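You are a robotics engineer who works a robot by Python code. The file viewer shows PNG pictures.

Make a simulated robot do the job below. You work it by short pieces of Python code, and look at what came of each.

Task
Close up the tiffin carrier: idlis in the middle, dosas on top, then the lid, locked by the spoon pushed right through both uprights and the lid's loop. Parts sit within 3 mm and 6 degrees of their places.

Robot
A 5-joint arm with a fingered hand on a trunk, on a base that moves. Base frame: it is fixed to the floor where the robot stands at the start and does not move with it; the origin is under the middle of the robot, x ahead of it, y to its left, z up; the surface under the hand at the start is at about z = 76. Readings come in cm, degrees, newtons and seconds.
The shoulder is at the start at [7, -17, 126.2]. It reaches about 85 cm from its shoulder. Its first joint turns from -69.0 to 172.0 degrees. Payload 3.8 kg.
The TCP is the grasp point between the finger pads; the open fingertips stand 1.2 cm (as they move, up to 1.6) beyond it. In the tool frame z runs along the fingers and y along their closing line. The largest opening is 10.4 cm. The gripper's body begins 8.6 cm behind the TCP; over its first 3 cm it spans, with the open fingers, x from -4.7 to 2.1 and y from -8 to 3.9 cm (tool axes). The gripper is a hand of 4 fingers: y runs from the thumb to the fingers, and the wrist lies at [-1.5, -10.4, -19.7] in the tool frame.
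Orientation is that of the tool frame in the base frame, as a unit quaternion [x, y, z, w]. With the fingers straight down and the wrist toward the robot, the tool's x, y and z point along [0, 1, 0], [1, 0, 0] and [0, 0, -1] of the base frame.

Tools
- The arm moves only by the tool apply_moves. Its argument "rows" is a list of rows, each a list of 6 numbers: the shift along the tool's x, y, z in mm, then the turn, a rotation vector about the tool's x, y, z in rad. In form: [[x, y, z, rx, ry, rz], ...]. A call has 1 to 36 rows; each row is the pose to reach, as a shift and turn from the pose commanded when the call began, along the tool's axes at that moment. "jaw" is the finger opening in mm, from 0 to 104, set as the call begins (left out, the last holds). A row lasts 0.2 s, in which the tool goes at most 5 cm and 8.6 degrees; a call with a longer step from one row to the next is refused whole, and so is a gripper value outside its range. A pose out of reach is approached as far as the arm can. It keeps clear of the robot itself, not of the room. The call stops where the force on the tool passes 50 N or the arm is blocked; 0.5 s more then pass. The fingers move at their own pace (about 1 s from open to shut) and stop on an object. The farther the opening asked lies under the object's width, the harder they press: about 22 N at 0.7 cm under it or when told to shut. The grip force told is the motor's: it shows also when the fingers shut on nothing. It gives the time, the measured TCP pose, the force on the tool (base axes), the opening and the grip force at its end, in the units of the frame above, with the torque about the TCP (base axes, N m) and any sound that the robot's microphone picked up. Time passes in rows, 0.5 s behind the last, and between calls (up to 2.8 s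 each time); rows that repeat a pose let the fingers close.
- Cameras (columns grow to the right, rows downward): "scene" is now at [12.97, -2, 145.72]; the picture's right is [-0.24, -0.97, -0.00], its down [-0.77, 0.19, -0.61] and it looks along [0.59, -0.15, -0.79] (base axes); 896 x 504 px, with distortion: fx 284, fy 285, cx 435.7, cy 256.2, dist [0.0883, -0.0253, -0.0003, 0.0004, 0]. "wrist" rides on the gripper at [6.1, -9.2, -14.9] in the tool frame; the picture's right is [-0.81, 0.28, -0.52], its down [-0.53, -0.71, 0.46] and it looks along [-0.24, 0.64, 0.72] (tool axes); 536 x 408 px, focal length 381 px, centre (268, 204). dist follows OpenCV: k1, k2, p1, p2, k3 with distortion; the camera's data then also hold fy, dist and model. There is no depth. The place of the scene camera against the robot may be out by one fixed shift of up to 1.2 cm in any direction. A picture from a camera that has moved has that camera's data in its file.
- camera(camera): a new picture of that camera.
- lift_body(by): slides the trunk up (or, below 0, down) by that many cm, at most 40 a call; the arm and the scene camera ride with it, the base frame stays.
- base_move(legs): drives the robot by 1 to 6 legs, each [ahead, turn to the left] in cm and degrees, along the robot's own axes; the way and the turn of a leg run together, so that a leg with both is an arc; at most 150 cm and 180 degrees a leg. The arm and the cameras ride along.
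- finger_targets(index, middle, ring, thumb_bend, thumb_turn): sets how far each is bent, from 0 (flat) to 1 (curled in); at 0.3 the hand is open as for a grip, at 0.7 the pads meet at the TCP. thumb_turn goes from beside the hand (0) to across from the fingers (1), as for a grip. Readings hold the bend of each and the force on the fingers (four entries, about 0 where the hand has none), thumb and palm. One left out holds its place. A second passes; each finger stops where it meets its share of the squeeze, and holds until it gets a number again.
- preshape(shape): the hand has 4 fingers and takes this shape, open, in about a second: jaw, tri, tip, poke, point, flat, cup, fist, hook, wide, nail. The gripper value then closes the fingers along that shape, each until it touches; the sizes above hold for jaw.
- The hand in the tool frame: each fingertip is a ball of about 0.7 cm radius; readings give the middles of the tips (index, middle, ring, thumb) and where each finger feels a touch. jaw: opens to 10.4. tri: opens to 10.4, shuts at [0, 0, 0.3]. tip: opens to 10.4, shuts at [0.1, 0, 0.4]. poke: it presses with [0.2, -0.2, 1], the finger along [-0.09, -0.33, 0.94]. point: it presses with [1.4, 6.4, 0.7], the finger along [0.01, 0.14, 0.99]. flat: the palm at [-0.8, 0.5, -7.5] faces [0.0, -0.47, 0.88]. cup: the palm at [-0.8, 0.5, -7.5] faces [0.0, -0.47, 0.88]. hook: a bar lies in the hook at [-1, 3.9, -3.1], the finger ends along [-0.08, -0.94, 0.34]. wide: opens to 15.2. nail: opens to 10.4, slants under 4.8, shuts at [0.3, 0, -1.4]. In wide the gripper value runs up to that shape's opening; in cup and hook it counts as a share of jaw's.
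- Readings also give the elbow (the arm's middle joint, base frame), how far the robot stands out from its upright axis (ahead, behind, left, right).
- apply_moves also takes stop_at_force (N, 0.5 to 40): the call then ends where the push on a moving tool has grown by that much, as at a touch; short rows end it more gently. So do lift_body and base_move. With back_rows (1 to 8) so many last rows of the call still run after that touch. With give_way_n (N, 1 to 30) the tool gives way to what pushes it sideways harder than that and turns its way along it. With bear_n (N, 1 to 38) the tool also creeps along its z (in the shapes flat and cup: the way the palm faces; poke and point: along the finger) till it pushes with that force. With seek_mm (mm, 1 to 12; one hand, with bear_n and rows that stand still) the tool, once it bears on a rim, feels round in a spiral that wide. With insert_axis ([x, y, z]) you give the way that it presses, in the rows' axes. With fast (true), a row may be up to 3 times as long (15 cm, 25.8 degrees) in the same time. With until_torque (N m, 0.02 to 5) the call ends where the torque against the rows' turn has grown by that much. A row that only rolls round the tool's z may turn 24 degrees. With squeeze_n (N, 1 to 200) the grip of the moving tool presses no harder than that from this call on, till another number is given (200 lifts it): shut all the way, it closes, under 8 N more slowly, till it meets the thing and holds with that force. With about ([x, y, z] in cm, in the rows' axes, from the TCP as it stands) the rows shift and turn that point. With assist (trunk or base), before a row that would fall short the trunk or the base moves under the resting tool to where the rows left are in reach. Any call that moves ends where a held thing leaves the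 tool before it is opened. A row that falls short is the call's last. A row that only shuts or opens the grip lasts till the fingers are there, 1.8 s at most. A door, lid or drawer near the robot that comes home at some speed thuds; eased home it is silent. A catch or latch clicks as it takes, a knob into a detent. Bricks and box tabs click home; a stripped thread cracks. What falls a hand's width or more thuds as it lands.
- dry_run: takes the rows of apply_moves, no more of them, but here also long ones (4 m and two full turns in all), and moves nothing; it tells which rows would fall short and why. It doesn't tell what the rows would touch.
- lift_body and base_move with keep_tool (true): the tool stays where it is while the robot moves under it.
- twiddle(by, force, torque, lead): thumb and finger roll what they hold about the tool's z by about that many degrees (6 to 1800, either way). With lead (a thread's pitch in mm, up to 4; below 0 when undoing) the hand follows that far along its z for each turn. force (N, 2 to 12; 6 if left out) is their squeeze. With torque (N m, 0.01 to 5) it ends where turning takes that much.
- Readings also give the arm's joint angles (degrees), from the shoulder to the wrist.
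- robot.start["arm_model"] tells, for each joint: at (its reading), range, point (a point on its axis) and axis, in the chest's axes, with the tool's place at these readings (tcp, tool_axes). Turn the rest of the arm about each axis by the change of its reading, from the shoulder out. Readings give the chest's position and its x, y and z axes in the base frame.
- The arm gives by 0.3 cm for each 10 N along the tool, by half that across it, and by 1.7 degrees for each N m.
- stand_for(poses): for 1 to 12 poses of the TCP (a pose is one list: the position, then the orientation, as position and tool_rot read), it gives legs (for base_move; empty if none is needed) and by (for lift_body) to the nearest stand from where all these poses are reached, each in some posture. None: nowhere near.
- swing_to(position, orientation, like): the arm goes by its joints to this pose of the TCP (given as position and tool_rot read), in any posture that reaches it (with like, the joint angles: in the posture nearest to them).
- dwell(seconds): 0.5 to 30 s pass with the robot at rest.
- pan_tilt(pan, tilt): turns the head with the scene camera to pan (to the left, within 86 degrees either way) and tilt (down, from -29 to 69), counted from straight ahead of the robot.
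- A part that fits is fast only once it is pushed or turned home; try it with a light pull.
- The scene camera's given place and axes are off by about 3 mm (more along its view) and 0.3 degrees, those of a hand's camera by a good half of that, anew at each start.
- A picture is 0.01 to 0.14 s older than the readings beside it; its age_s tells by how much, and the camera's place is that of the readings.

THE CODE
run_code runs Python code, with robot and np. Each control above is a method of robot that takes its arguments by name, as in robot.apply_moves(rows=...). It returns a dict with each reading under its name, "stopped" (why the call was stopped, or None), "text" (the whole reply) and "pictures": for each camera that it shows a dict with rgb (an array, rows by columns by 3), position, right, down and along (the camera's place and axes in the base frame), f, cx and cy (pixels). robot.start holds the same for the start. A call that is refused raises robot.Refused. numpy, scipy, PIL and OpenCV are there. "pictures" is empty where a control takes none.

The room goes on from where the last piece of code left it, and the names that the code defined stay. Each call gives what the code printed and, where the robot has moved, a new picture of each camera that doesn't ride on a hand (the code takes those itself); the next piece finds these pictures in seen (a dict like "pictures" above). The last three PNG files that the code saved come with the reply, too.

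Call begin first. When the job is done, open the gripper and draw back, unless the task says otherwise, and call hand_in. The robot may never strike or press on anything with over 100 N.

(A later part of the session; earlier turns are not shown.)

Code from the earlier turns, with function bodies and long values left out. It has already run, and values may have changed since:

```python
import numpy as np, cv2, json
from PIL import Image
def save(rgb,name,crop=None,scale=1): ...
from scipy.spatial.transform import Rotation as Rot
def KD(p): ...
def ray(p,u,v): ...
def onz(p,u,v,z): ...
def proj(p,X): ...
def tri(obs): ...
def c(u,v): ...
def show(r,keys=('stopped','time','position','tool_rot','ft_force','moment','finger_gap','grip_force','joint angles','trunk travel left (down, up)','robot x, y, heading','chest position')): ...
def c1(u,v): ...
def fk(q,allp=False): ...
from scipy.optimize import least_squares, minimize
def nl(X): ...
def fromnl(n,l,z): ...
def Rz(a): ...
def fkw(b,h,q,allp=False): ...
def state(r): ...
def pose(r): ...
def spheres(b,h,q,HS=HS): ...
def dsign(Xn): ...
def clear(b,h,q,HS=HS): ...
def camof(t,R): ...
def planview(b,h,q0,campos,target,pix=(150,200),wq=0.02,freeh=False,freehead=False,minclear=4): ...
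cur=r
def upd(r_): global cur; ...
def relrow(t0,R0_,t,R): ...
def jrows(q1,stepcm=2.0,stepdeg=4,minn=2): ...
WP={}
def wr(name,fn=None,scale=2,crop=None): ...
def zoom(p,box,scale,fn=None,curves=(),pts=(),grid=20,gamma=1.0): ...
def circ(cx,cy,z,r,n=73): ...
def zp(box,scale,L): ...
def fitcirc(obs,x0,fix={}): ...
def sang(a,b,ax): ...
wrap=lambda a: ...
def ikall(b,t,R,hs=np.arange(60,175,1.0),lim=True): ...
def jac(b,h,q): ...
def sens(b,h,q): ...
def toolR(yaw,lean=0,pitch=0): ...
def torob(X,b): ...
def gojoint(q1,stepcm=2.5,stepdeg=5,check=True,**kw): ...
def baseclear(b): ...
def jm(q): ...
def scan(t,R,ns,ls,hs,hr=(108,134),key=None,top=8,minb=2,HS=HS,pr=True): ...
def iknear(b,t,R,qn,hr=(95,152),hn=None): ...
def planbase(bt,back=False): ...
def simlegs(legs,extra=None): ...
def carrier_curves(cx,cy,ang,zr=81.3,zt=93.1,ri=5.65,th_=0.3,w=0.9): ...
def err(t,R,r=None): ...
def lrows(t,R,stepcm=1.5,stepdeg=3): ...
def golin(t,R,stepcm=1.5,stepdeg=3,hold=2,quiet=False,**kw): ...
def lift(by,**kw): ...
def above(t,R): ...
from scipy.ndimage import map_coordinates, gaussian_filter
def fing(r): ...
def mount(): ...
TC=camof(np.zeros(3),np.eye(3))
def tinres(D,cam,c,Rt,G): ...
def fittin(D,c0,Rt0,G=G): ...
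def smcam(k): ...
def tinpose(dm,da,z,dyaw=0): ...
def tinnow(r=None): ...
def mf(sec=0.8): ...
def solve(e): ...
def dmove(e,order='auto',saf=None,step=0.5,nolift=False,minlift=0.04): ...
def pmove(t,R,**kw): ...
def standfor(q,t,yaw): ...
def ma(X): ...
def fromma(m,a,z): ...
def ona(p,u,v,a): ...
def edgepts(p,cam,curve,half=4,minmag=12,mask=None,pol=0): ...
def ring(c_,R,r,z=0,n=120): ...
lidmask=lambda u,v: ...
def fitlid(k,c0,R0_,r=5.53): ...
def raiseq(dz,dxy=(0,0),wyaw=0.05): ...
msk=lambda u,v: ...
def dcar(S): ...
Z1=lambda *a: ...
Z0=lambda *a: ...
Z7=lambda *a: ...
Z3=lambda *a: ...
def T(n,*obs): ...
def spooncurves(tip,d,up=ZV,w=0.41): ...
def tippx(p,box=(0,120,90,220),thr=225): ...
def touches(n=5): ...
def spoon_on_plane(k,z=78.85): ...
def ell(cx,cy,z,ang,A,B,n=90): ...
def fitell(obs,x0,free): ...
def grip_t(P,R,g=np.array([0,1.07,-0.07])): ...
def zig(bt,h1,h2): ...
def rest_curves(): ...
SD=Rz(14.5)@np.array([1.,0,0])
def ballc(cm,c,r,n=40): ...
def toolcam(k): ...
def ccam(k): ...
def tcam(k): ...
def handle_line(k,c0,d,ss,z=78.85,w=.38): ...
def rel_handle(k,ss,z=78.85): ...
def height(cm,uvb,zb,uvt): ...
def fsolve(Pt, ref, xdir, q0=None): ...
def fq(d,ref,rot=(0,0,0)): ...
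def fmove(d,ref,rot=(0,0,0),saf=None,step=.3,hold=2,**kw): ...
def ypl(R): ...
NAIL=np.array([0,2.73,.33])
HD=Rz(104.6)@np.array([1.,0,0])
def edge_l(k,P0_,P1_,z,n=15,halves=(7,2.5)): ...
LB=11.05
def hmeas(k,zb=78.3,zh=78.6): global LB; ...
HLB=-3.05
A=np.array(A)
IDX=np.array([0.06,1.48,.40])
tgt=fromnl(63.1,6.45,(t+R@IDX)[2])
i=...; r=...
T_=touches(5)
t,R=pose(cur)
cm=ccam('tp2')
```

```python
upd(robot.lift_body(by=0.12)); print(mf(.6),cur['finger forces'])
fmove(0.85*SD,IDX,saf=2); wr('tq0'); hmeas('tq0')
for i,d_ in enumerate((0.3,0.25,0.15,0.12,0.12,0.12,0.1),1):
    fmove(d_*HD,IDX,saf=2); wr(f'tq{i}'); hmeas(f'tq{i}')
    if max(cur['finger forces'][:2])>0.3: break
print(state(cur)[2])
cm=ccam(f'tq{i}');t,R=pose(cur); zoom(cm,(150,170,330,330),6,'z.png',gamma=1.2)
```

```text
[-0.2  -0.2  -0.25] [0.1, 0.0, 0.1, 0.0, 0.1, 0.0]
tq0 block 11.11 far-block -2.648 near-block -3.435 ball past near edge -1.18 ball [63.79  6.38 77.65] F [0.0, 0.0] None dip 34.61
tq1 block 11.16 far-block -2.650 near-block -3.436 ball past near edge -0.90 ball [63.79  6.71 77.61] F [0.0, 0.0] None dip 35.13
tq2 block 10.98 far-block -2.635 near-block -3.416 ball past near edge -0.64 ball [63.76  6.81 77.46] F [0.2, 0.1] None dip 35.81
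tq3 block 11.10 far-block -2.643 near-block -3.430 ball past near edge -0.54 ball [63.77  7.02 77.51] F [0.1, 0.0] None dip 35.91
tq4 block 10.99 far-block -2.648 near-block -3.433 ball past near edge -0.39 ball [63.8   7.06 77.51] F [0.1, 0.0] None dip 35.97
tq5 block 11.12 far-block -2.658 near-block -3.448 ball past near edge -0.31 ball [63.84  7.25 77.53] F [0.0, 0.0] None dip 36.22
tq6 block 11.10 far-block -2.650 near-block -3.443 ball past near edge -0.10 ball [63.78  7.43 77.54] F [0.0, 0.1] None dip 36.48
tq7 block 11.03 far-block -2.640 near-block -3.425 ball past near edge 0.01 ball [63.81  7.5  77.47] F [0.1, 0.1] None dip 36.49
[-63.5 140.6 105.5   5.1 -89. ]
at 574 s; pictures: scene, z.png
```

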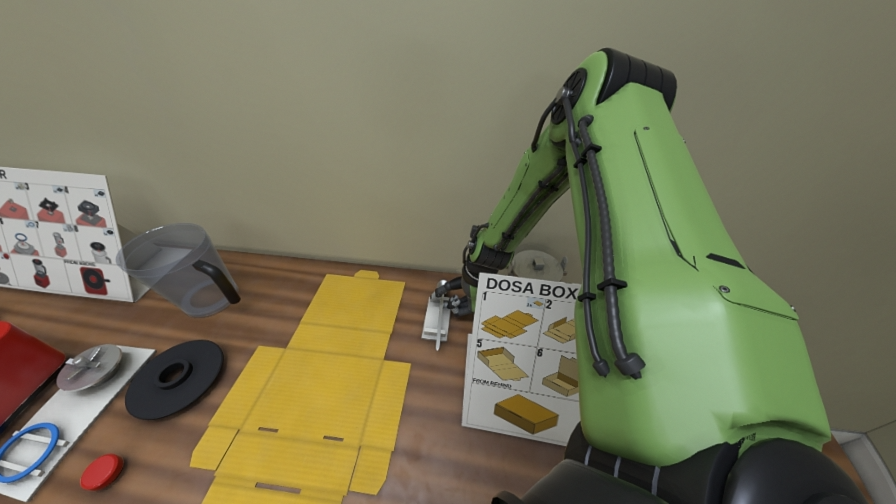

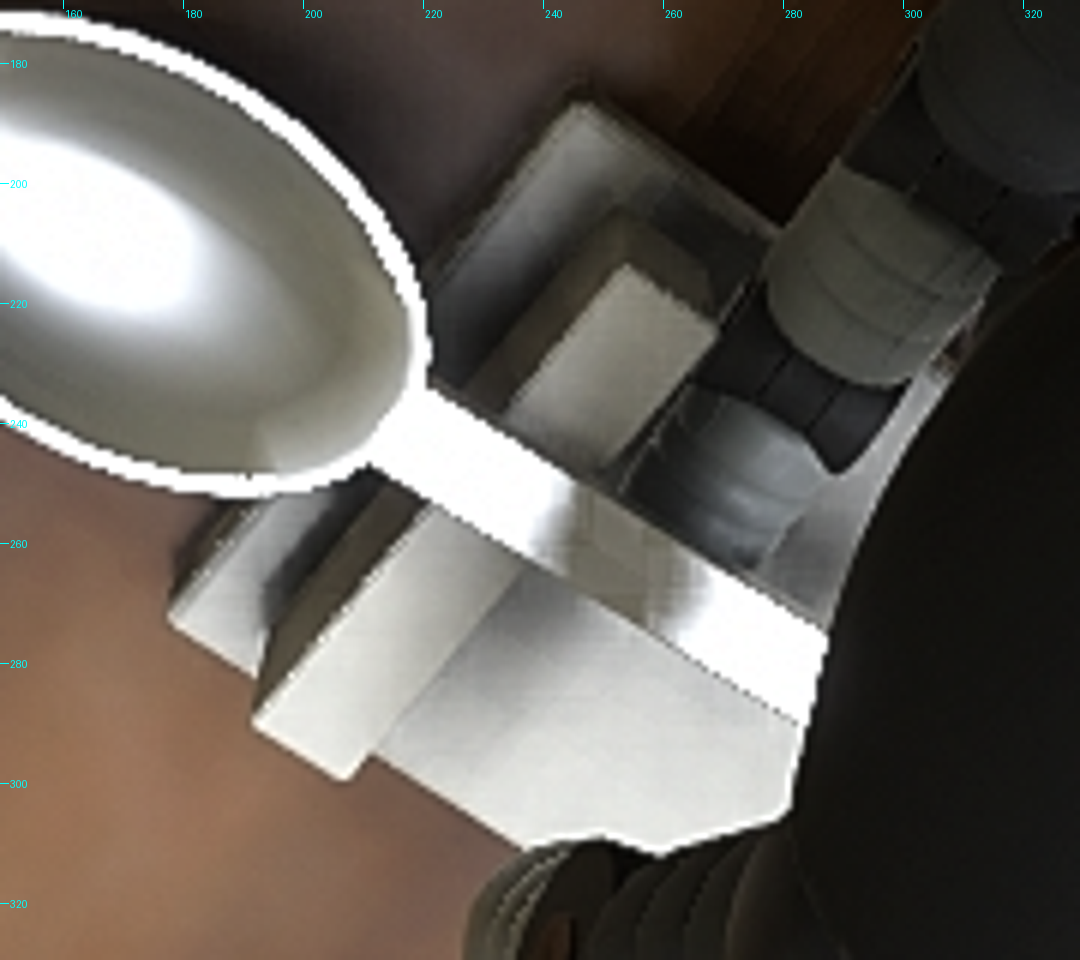

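```python
fmove(0.08*HD,IDX,saf=2); wr('tq8'); hmeas('tq8')
ims=[zoom(ccam('tq8'),(120,150,310,320),3,None,gamma=1.2)]
for i in range(3):
    upd(robot.lift_body(by=0.11)); wr(f'tr{i}'); hmeas(f'tr{i}'); ims.append(zoom(ccam(f'tr{i}'),(120,150,310,320),3,None,gamma=1.2))
def sheet(ims,fn='z.png',nc=2):
    w_,h_=ims[0].size; W=Image.new('RGB',(w_*nc,h_*((len(ims)+nc-1)//nc)))
    for i,im in enumerate(ims): W.paste(im,((i%nc)*w_,(i//nc)*h_))
    W.save(fn)
sheet(ims)
```

```text
tq8 block 11.13 far-block -2.650 near-block -3.441 ball past near edge -0.00 ball [63.79  7.57 77.54] F [0.0, 0.0] None dip 36.74
tr0 block 11.13 far-block -2.654 near-block -3.435 ball past near edge 0.11 ball [63.78  7.69 77.7 ] F [0.0, 0.0] None dip 36.49
tr1 block 11.09 far-block -2.639 near-block -3.425 ball past near edge 0.21 ball [63.83  7.76 77.71] F [0.2, 0.0] None dip 36.22
tr2 block 11.06 far-block -2.616 near-block -3.392 ball past near edge 0.11 ball [63.73  7.66 77.8 ] F [0.0, 0.0] None dip 36.58
at 577 s; pictures: scene, z.png
```

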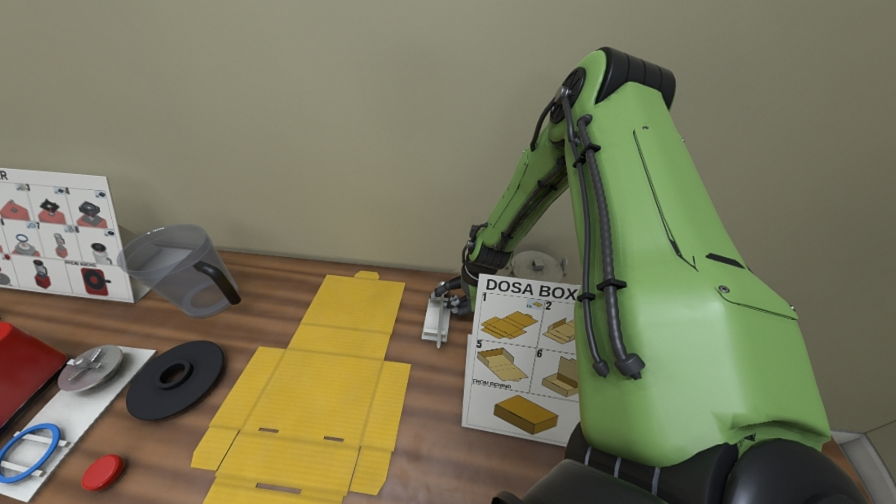

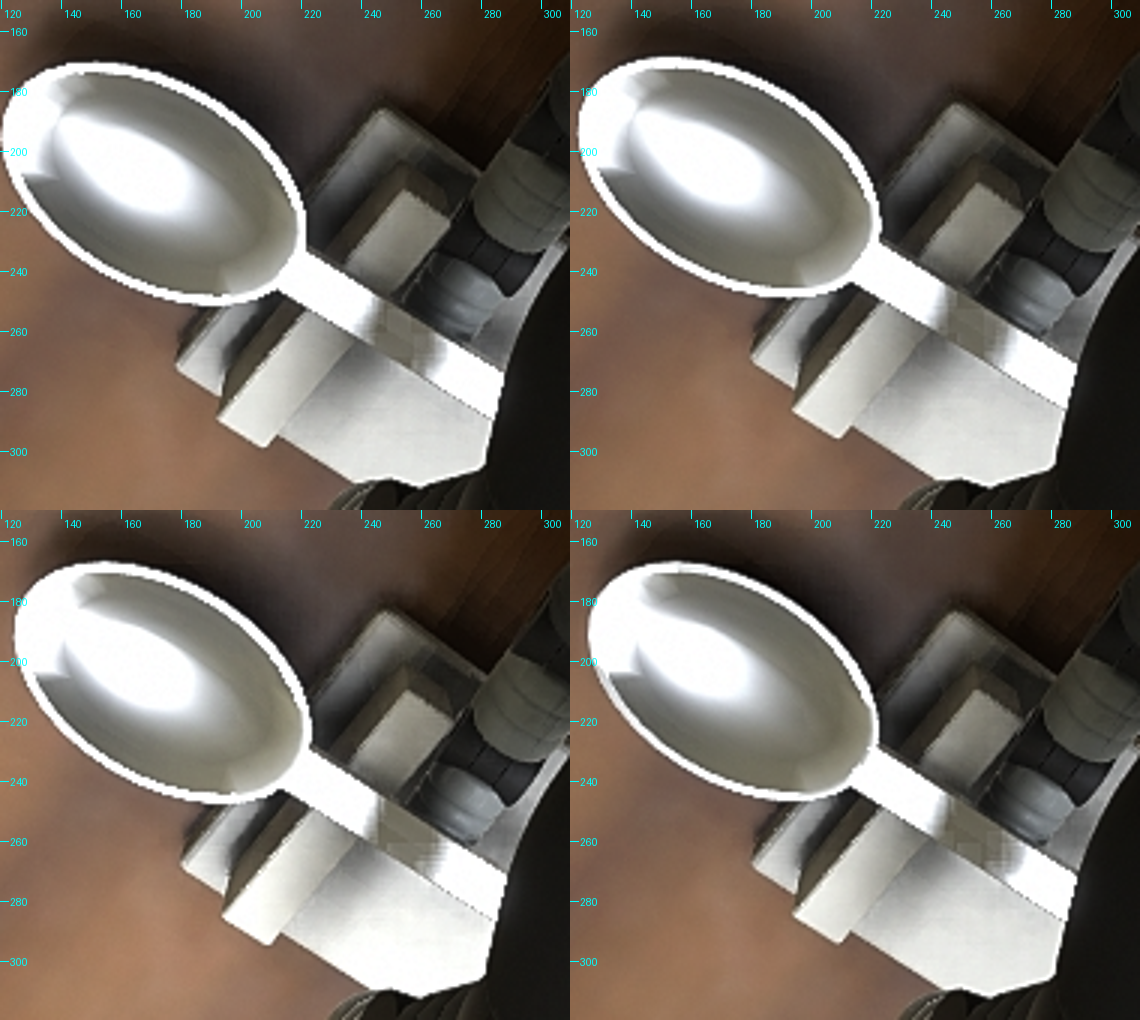

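```python
ims=[]
def shot(k,box=(120,150,310,320),sc=3):
    wr(k); ims.append(zoom(ccam(k),box,sc,None,gamma=1.2))
upd(robot.lift_body(by=0.11)); upd(robot.lift_body(by=0.1)); shot('tr3'); t,R=pose(cur); print(nl(t+R@IDX))
upd(robot.finger_targets(thumb_bend=0.68)); upd(robot.dwell(seconds=.5)); fing(cur); shot('tr4')
upd(robot.finger_targets(thumb_bend=0.71)); upd(robot.dwell(seconds=.5)); fing(cur); shot('tr5')
sheet(ims)
```

```text
[63.959  7.616 78.125]
{'finger_gap': 1.17, 'grip_force': 0.1, 'bend': [0.63, 0.93, 0.95, 0.67, 1.0], 'finger forces': [0.2, 0.0, 0.1, 0.0, 0.0, 0.0], 'fingertips': [[0.01, 1.54, 0.37], [-0.75, -0.35, -4.76], [-2.54, -0.72, -5.62], [0.03, -1.09, 0.32]]}
{'finger_gap': 0.66, 'grip_force': 0.0, 'bend': [0.63, 0.93, 0.95, 0.71, 1.0], 'finger forces': [0.2, 0.0, 0.0, 0.0, 0.0, 0.1], 'fingertips': [[0.01, 1.54, 0.37], [-0.75, -0.35, -4.76], [-2.54, -0.72, -5.62], [0.11, -0.53, 0.11]]}
at 581 s; pictures: scene, z.png
```

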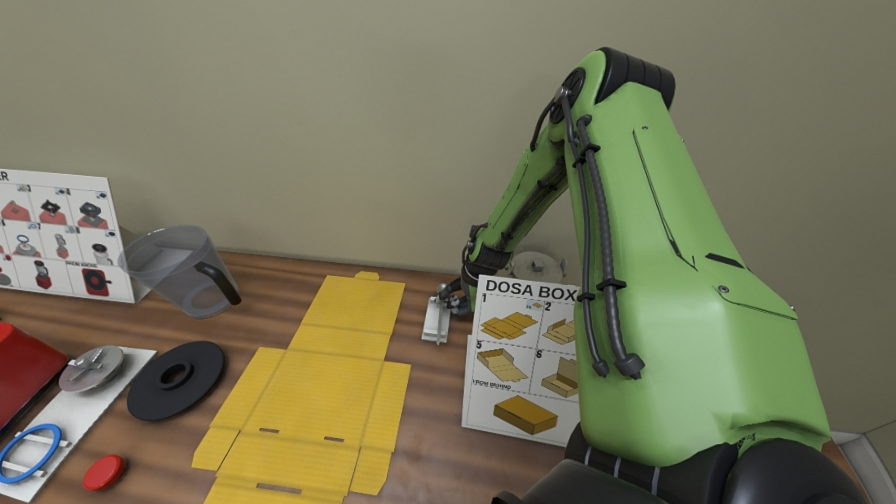

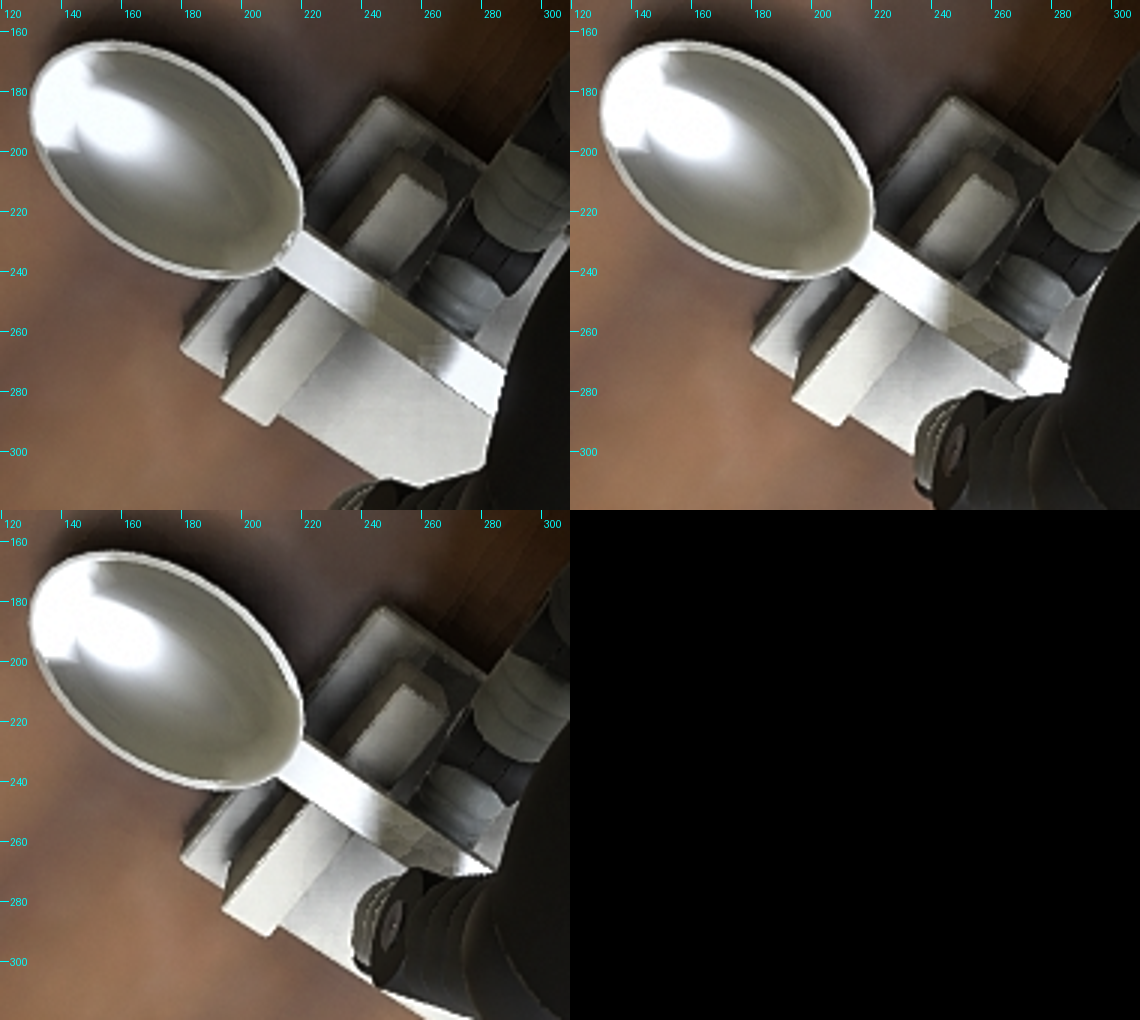

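```python
sheet([zoom(ccam(k),(100,140,470,408),2.6,None,gamma=1.2) for k in('tq8','tr5')],nc=1)
```

```text
at 581 s; pictures: z.png
```

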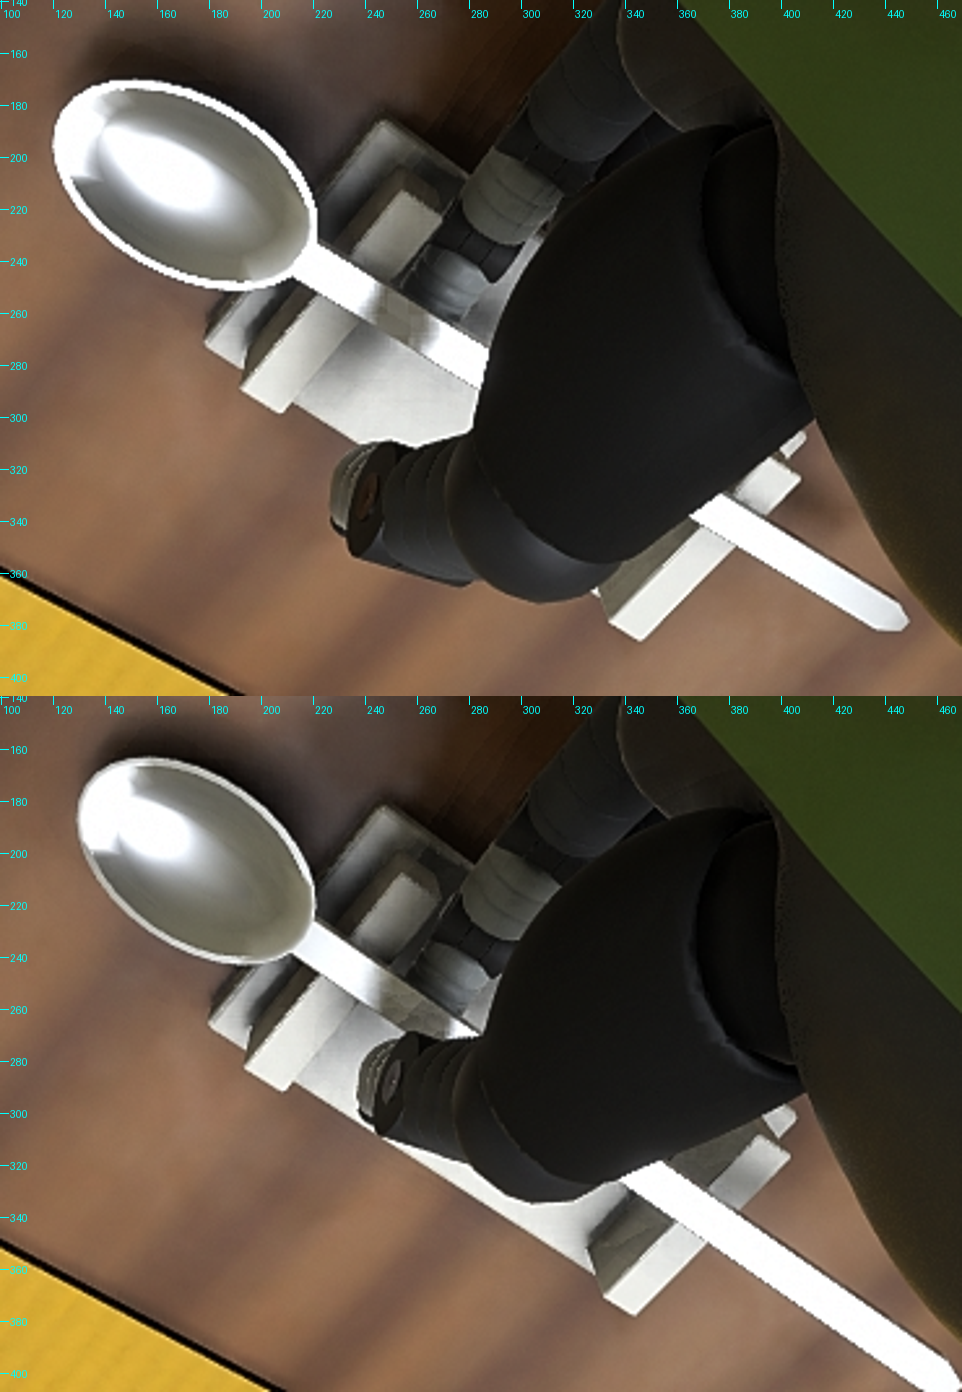

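```python
ims=[]
upd(robot.finger_targets(thumb_bend=0.735)); upd(robot.dwell(seconds=.5)); fing(cur); shot('tr6',(100,140,500,408),2.4)
upd(robot.finger_targets(thumb_bend=0.8)); upd(robot.dwell(seconds=.5)); fing(cur); shot('tr7',(100,140,500,408),2.4)
print(touches(4)); fing(cur); print(mf(1))
sheet(ims,nc=1)
```

```text
{'finger_gap': 0.34, 'grip_force': 0.1, 'bend': [0.63, 0.93, 0.95, 0.72, 1.0], 'finger forces': [0.2, 0.1, 0.0, 0.0, 0.1, 0.0], 'fingertips': [[0.07, 1.61, 0.42], [-0.75, -0.35, -4.76], [-2.54, -0.72, -5.62], [0.22, -0.14, 0.13]]}
{'finger_gap': 0.0, 'grip_force': 6.8, 'bend': [0.58, 0.93, 0.95, 0.79, 1.0], 'finger forces': [3.9, 0.1, 0.0, 0.1, 10.4, 0.0], 'fingertips': [[-0.03, 2.05, 0.53], [-0.75, -0.35, -4.76], [-2.54, -0.72, -5.62], [0.32, 0.96, -0.4]], 'touch': [[-0.07, 1.92, -0.45], None, None, [0.4, 1.27, -0.08]]}
[[-0.013  1.933 -0.405]
 [   nan    nan    nan]
 [   nan    nan    nan]
 [ 0.408  1.295 -0.117]]
{'finger_gap': 0.0, 'grip_force': 7.3, 'bend': [0.58, 0.93, 0.95, 0.79, 1.0], 'finger forces': [3.9, 0.0, 0.0, 0.0, 10.7, 0.0], 'fingertips': [[-0.03, 2.05, 0.53], [-0.75, -0.35, -4.76], [-2.54, -0.72, -5.62], [0.32, 0.96, -0.4]], 'touch': [[-0.03, 1.91, -0.36], None, None, [0.45, 1.24, -0.12]]}
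[-0.36  0.12  6.87]
at 587 s; pictures: scene, z.png
```

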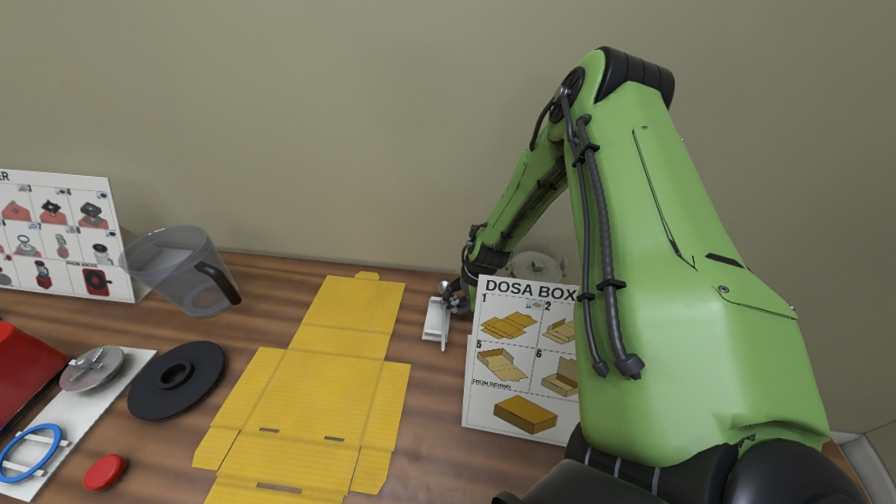

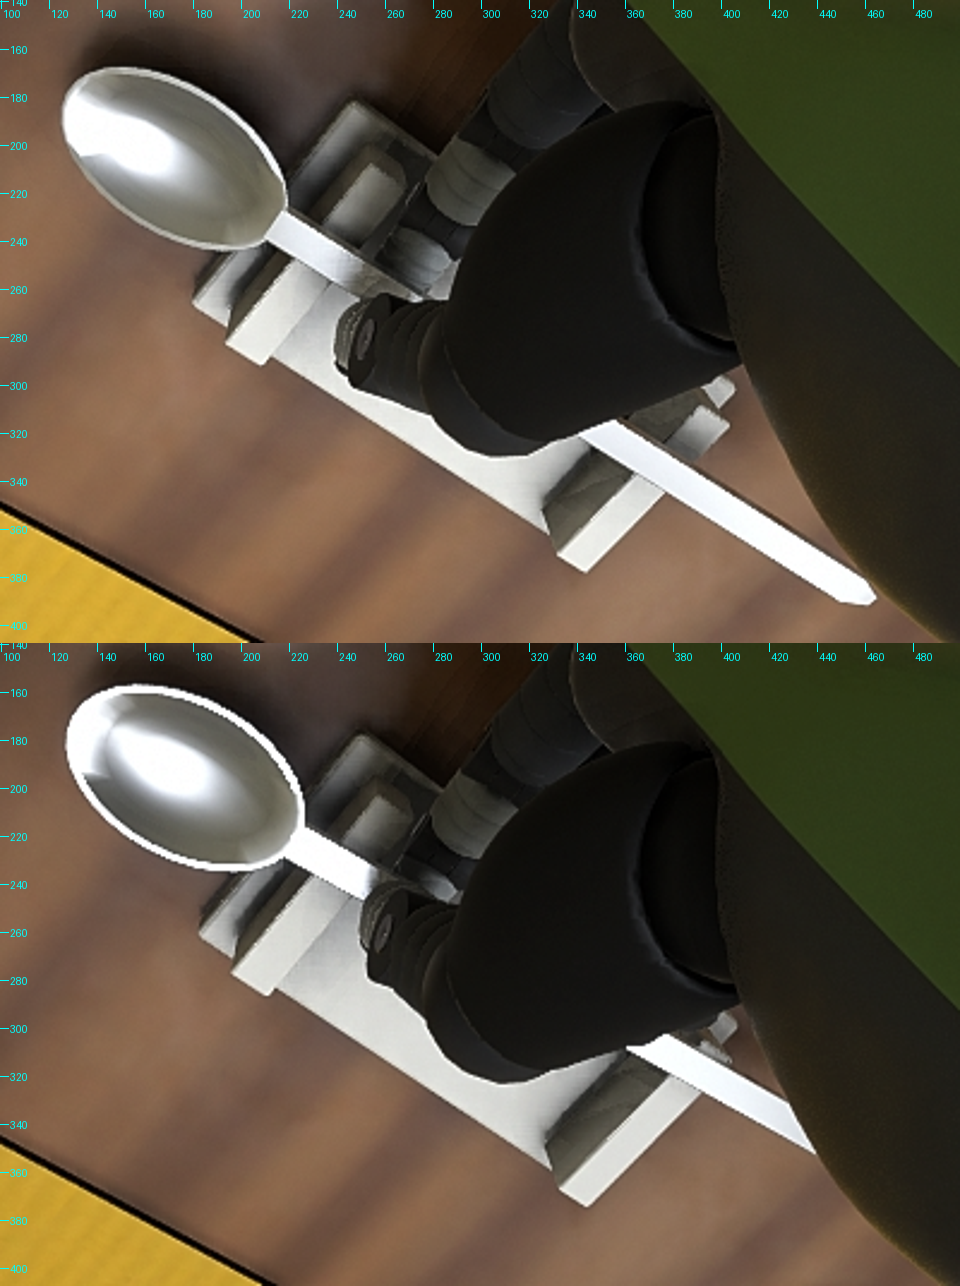

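```python
ims=[]
for i in range(3):
    upd(robot.lift_body(by=0.35)); print(mf(.6),cur['finger forces'],cur['fingertips'][0],cur['fingertips'][3],cur.get('touch'))
shot('tl0',(100,120,500,408),2.4)
upd(robot.dwell(seconds=5)); shot('tl1',(100,120,500,408),2.4); fing(cur)
sheet(ims,nc=1)
```

```text
[0.07 0.34 0.92] [4.7, 0.0, 0.1, 0.0, 5.6, 0.1] [-0.13, 2.2, 0.49] [0.44, 1.07, -0.53] [[0.05, 1.98, -0.34], None, None, [0.4, 1.6, -0.23]]
[0.05 0.17 0.14] [4.5, 0.1, 0.0, 0.1, 4.8, 0.0] [-0.13, 2.2, 0.49] [0.51, 1.23, -0.48] [[0.11, 2.03, -0.28], None, None, [0.4, 1.66, -0.29]]
[-0.01  0.24 -0.21] [4.6, 0.0, 0.1, 0.0, 4.5, 0.0] [-0.13, 2.2, 0.49] [0.47, 1.15, -0.58] [[0.22, 2.02, -0.29], None, None, [0.34, 1.68, -0.31]]
{'finger_gap': 0.0, 'grip_force': 4.5, 'bend': [0.57, 0.93, 0.95, 0.82, 1.0], 'finger forces': [4.6, 0.0, 0.0, 0.0, 4.4, 0.0], 'fingertips': [[-0.13, 2.2, 0.49], [-0.75, -0.35, -4.76], [-2.54, -0.72, -5.62], [0.47, 1.15, -0.58]], 'touch': [[0.19, 2.01, -0.34], None, None, [0.34, 1.75, -0.32]]}
at 596 s; pictures: scene, z.png
```

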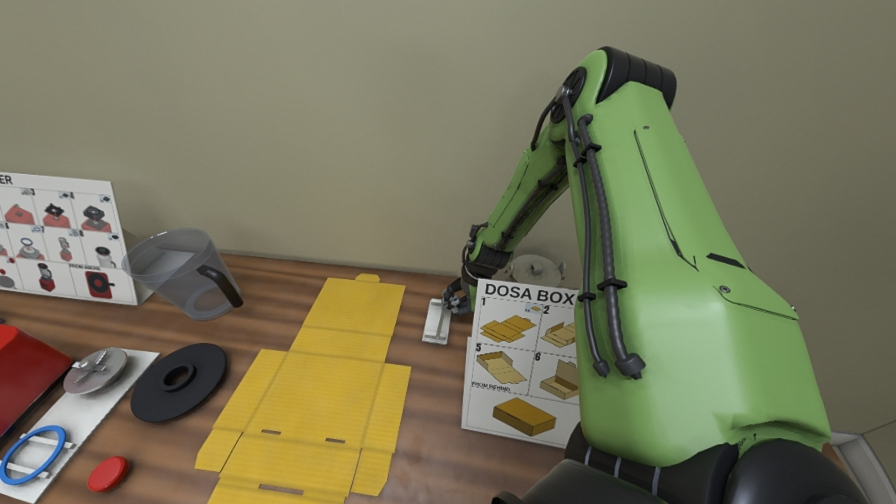

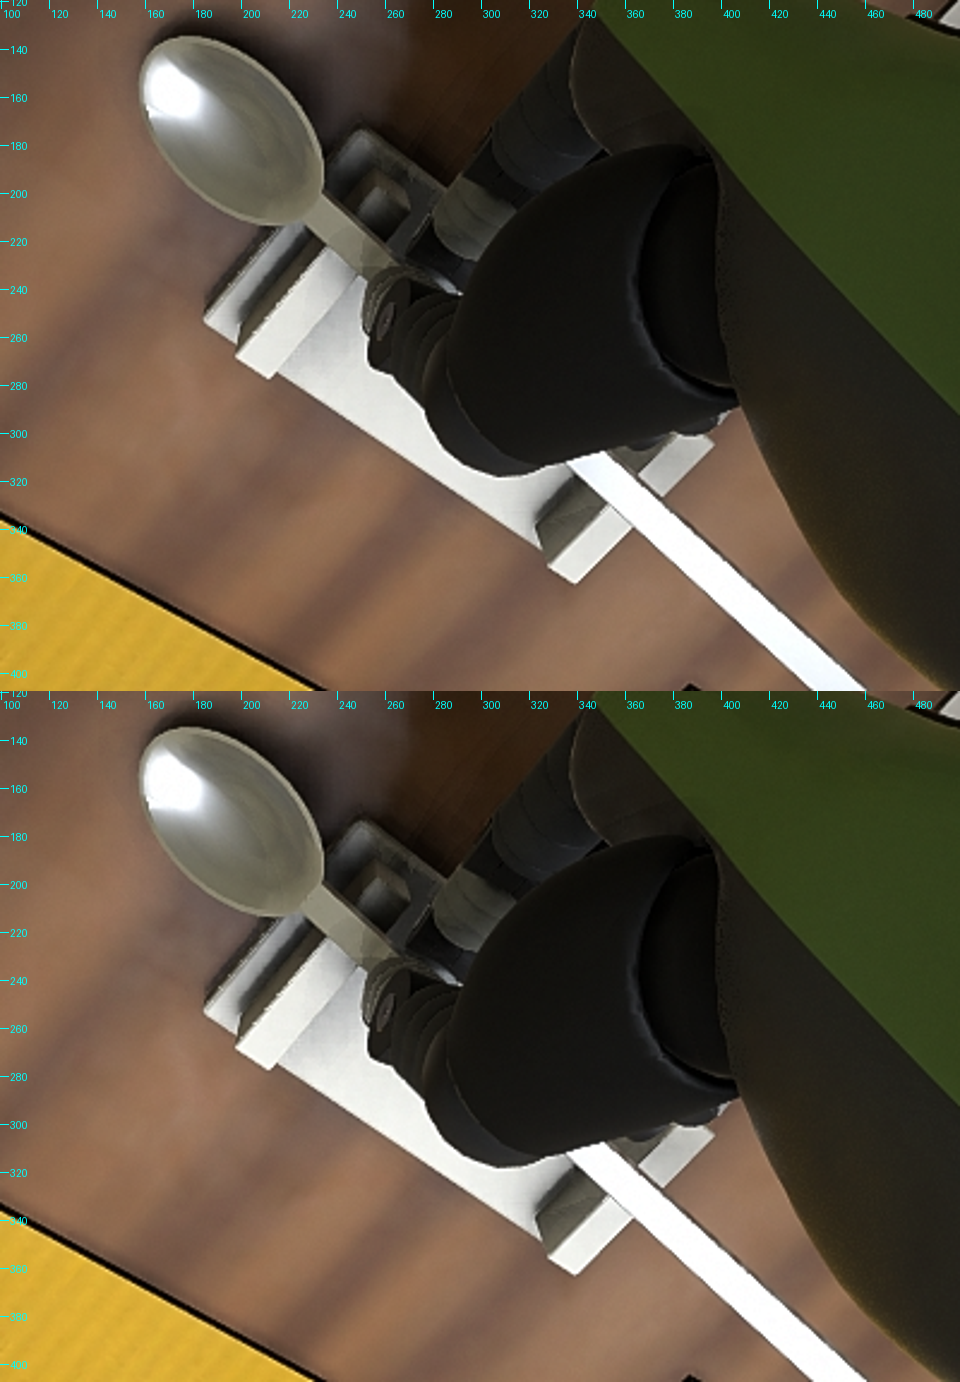

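```python
ims=[]
upd(robot.finger_targets(index=0.65)); upd(robot.dwell(seconds=1)); fing(cur); print(touches(4),mf(.6)); shot('tl2',(100,120,500,408),2.4)
sheet(ims,nc=1)
```

```text
{'finger_gap': 0.02, 'grip_force': 4.5, 'bend': [0.57, 0.93, 0.95, 0.83, 1.0], 'finger forces': [4.6, 0.0, 0.0, 0.1, 4.4, 0.0], 'fingertips': [[0.01, 2.11, 0.48], [-0.75, -0.35, -4.76], [-2.54, -0.72, -5.62], [0.52, 1.29, -0.59]], 'touch': [[0.3, 2.13, -0.25], None, None, [0.39, 1.84, -0.22]]}
[[ 0.345  2.093 -0.28 ]
 [   nan    nan    nan]
 [   nan    nan    nan]
 [ 0.427  1.833 -0.302]] [-0.18  0.29 -0.41]
at 601 s; pictures: scene, z.png
```

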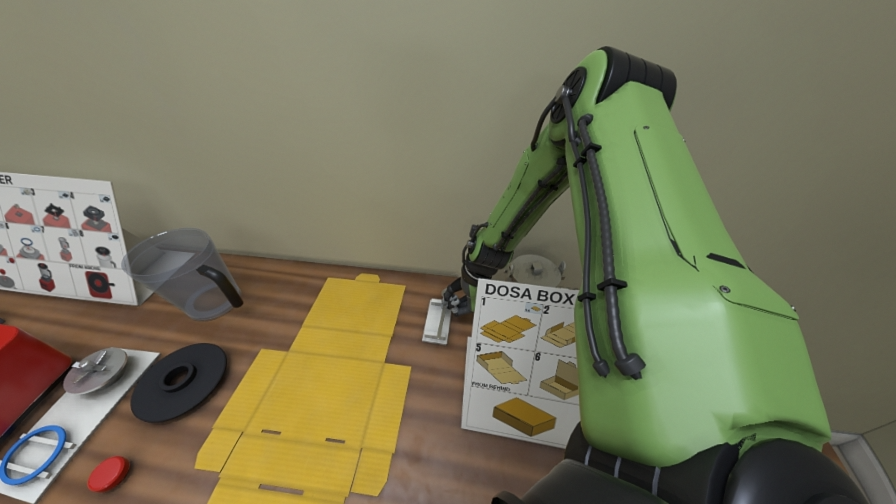

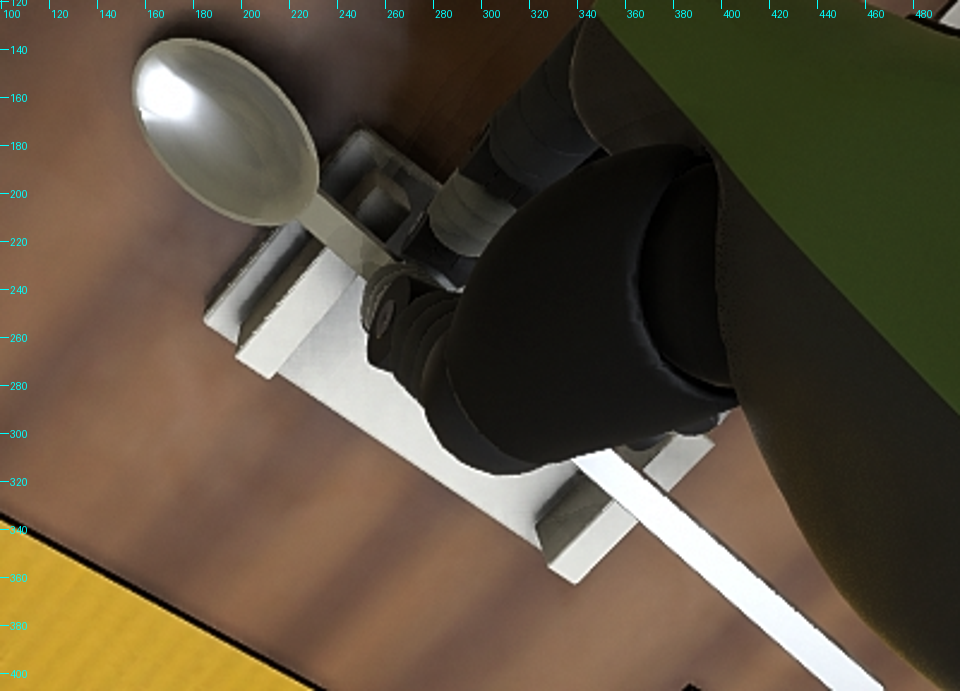

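```python
ims=[]
upd(robot.apply_moves(rows=[[0]*6],squeeze_n=20)); fing(cur)
upd(robot.finger_targets(index=0.63)); upd(robot.dwell(seconds=1)); fing(cur); print(touches(4),mf(.6)); shot('tl3',(100,120,500,408),2.4)
sheet(ims,nc=1)
```

```text
{'finger_gap': 0.02, 'grip_force': 4.3, 'bend': [0.57, 0.93, 0.95, 0.83, 1.0], 'finger forces': [4.8, 0.1, 0.0, 0.0, 4.3, 0.0], 'fingertips': [[0.01, 2.11, 0.48], [-0.75, -0.35, -4.76], [-2.54, -0.72, -5.62], [0.52, 1.29, -0.59]], 'touch': [[0.29, 2.1, -0.39], None, None, [0.38, 1.83, -0.32]]}
{'finger_gap': 0.0, 'grip_force': 6.0, 'bend': [0.57, 0.93, 0.95, 0.83, 1.0], 'finger forces': [5.7, 0.0, 0.1, 0.1, 5.3, 0.1], 'fingertips': [[0.39, 2.13, 0.56], [-0.75, -0.35, -4.76], [-2.54, -0.72, -5.62], [0.59, 1.3, -0.62]], 'touch': [[0.5, 2.13, -0.32], None, None, [0.45, 1.8, -0.37]]}
[[ 0.51   2.107 -0.29 ]
 [   nan    nan    nan]
 [   nan    nan    nan]
 [ 0.508  1.803 -0.318]] [-0.15 -0.13 -0.38]
at 605 s; pictures: scene, z.png
```

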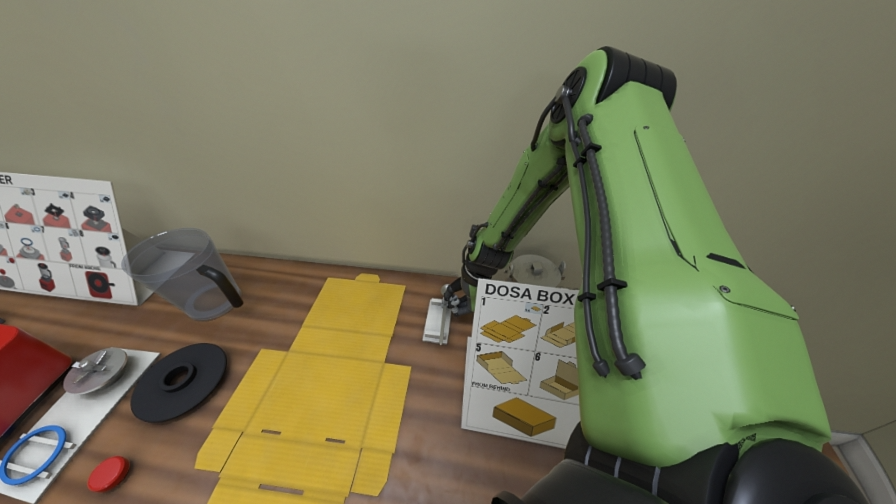

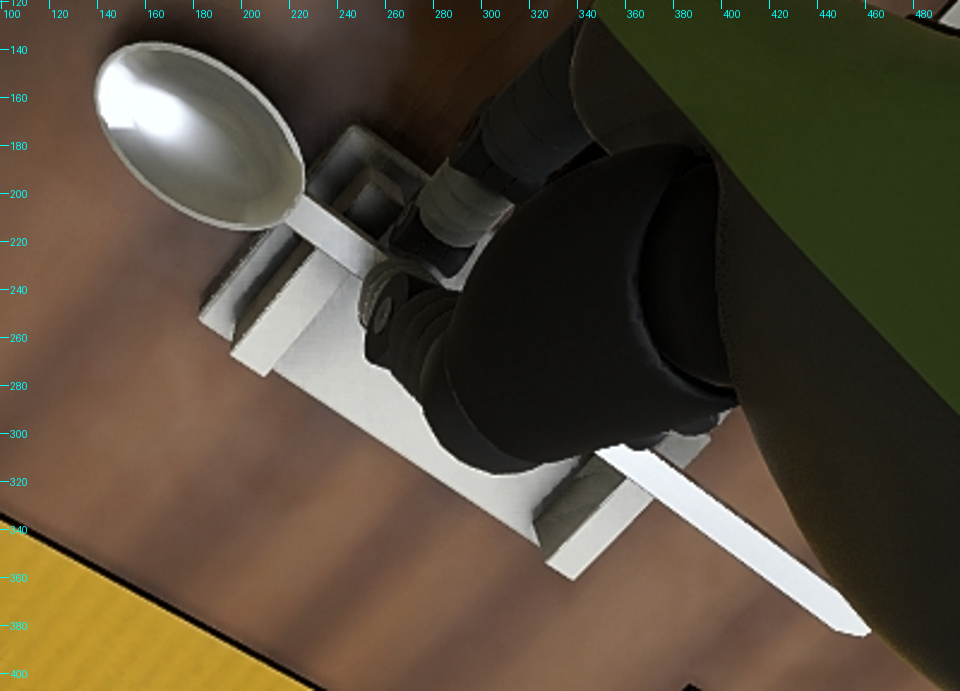

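```python
upd(robot.lift_body(by=1.2)); upd(robot.dwell(seconds=1)); fing(cur); TT=touches(4); print(TT); wr('tl4')
# spoon model: s along handle from the tip, w across, top face at 0
DM=dict(sb=17.64,A=2.39,B=1.64,w0=.395,w1=.36,tl=.65,tw=.12,zb=0.)
def spts(D):
    t=np.radians(np.linspace(-150,150,50)); bowl=np.stack([D['sb']+D['A']*np.cos(t),D['B']*np.sin(t),D['zb']+0*t],1)
    wf=lambda s_:D['w0']+(D['w1']-D['w0'])*s_/15.25
    ss=np.linspace(.9,15,60)
    C=[bowl]+[np.stack([ss,sg*wf(ss),0*ss],1) for sg in(1,-1)]
    f=np.linspace(.2,.8,4)
    C+=[np.stack([f*D['tl'],sg*(D['tw']+f*(D['w0']-D['tw'])),0*f],1) for sg in(1,-1)]
    return C
def sR(x): return Rot.from_rotvec(np.radians(x[3:6])).as_matrix()
def sworld(C,x,R0_): return [x[:3]+(c_-[12.5,0,0])@(sR(x)@R0_).T for c_ in C]
def handmask(p):
    a=np.asarray(p['rgb']).astype(float); m=(a.max(2)<62)|((a[...,1]>a[...,0]+8)&(a[...,2]<70))
    return cv2.dilate(cv2.morphologyEx(m.astype(np.uint8),cv2.MORPH_OPEN,np.ones((5,5),np.uint8)),np.ones((7,7),np.uint8))>0
def sedges(p,cm,C,half,minmag=9):
    img=gaussian_filter(np.asarray(p['rgb']).astype(float),(.6,.6,0)); M=handmask(p); ss=np.arange(-half,half+.01,.1); out=[]
    cen=[proj(cm,C[0].mean(0)[None])[0]]
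    for ci,c_ in enumerate(C):
        uv=proj(cm,c_); T=np.gradient(uv,axis=0); N=np.stack([T[:,1],-T[:,0]],1); N/=np.linalg.norm(N,axis=1)[:,None]
        ins=cen[0][None] if ci==0 else proj(cm,C[ci+1 if ci%2 else ci-1])
        N*=np.sign(((uv-ins)*N).sum(1))[:,None]     # outward
        for j,(x,n) in enumerate(zip(uv,N)):
            if not(6<x[0]<530 and 6<x[1]<402) or M[int(x[1]),int(x[0])]: continue
            Pp=x+ss[:,None]*n; V=map_coordinates(img[...,2],[Pp[:,1],Pp[:,0]],order=3,prefilter=False,mode='nearest')
            g=-np.gradient(V,.1); i=np.argmax(g)
            if g[i]>minmag and 0<i<len(ss)-1: out.append((ci,j,Pp[i],n))
    return out
def sres(cm,C,E_):
    U=[proj(cm,c_) for c_ in C]; return np.array([(U[ci][j]-P)@n for ci,j,P,n in E_])
def sdraw(k,cm,C,box=(100,120,500,408),sc=2.4,fn=None,extra=()):
    return zoom(cm,box,sc,fn,curves=list(C)+list(extra),gamma=1.2)
# calibrate on flat pictures
res=[]
for k in('ad1','tp2','tq8'):
    cm=ccam(k); D=dict(DM); x=np.r_[fromnl(63.95,7.9,78.58),0,0,14.6]
    for half in(9,4,2):
        E_=sedges(WP[k],cm,sworld(spts(D),x,np.eye(3)),half)
        def f(y):
            x_=x.copy(); x_[[0,1,5]]=y[:3]; D_=dict(D)
            if half<9: D_.update(zip(('sb','A','B','w0','w1','zb'),y[3:]))
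            return np.r_[sres(cm,sworld(spts(D_),x_,np.eye(3)),E_),.01*(y[3:]-[D[n_] for n_ in('sb','A','B','w0','w1','zb')])]
        o=least_squares(f,np.r_[x[[0,1,5]],[D[n_] for n_ in('sb','A','B','w0','w1','zb')]],loss='soft_l1',f_scale=.3); x[[0,1,5]]=o.x[:3]
        if half<9: D.update(zip(('sb','A','B','w0','w1','zb'),o.x[3:]))
    print(k,nl(x[:3]).round(2),x[5].round(2),{a_:round(float(v),3) for a_,v in D.items()},len(E_),np.median(np.abs(o.fun)).round(2)); res.append(D)
sdraw(k,cm,sworld(spts(D),x,np.eye(3)),fn='z.png'); save(WP['tl4']['rgb'],'w.png',None,2)
```

```text
{'finger_gap': 0.0, 'grip_force': 5.5, 'bend': [0.57, 0.93, 0.95, 0.83, 1.0], 'finger forces': [5.7, 0.0, 0.0, 0.1, 5.3, 0.1], 'fingertips': [[0.39, 2.13, 0.56], [-0.75, -0.35, -4.76], [-2.54, -0.72, -5.62], [0.59, 1.3, -0.62]], 'touch': [[0.45, 2.06, -0.32], None, None, [0.53, 1.8, -0.31]]}
[[ 0.5    2.073 -0.325]
 [   nan    nan    nan]
 [   nan    nan    nan]
 [ 0.505  1.788 -0.305]]
ad1 [63.38  7.92 78.58] 14.12 {'sb': 18.082, 'A': 2.449, 'B': 1.638, 'w0': 0.395, 'w1': 0.383, 'tl': 0.65, 'tw': 0.12, 'zb': 0.03} 111 0.03
tp2 [63.32  7.82 78.58] 14.14 {'sb': 18.132, 'A': 2.462, 'B': 1.647, 'w0': 0.399, 'w1': 0.383, 'tl': 0.65, 'tw': 0.12, 'zb': 0.029} 112 0.06
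tq8 [63.23  7.95 78.58] 14.19 {'sb': 18.175, 'A': 2.465, 'B': 1.655, 'w0': 0.39, 'w1': 0.387, 'tl': 0.65, 'tw': 0.12, 'zb': 0.024} 100 0.09
at 609 s; pictures: scene, z.png, w.png
```

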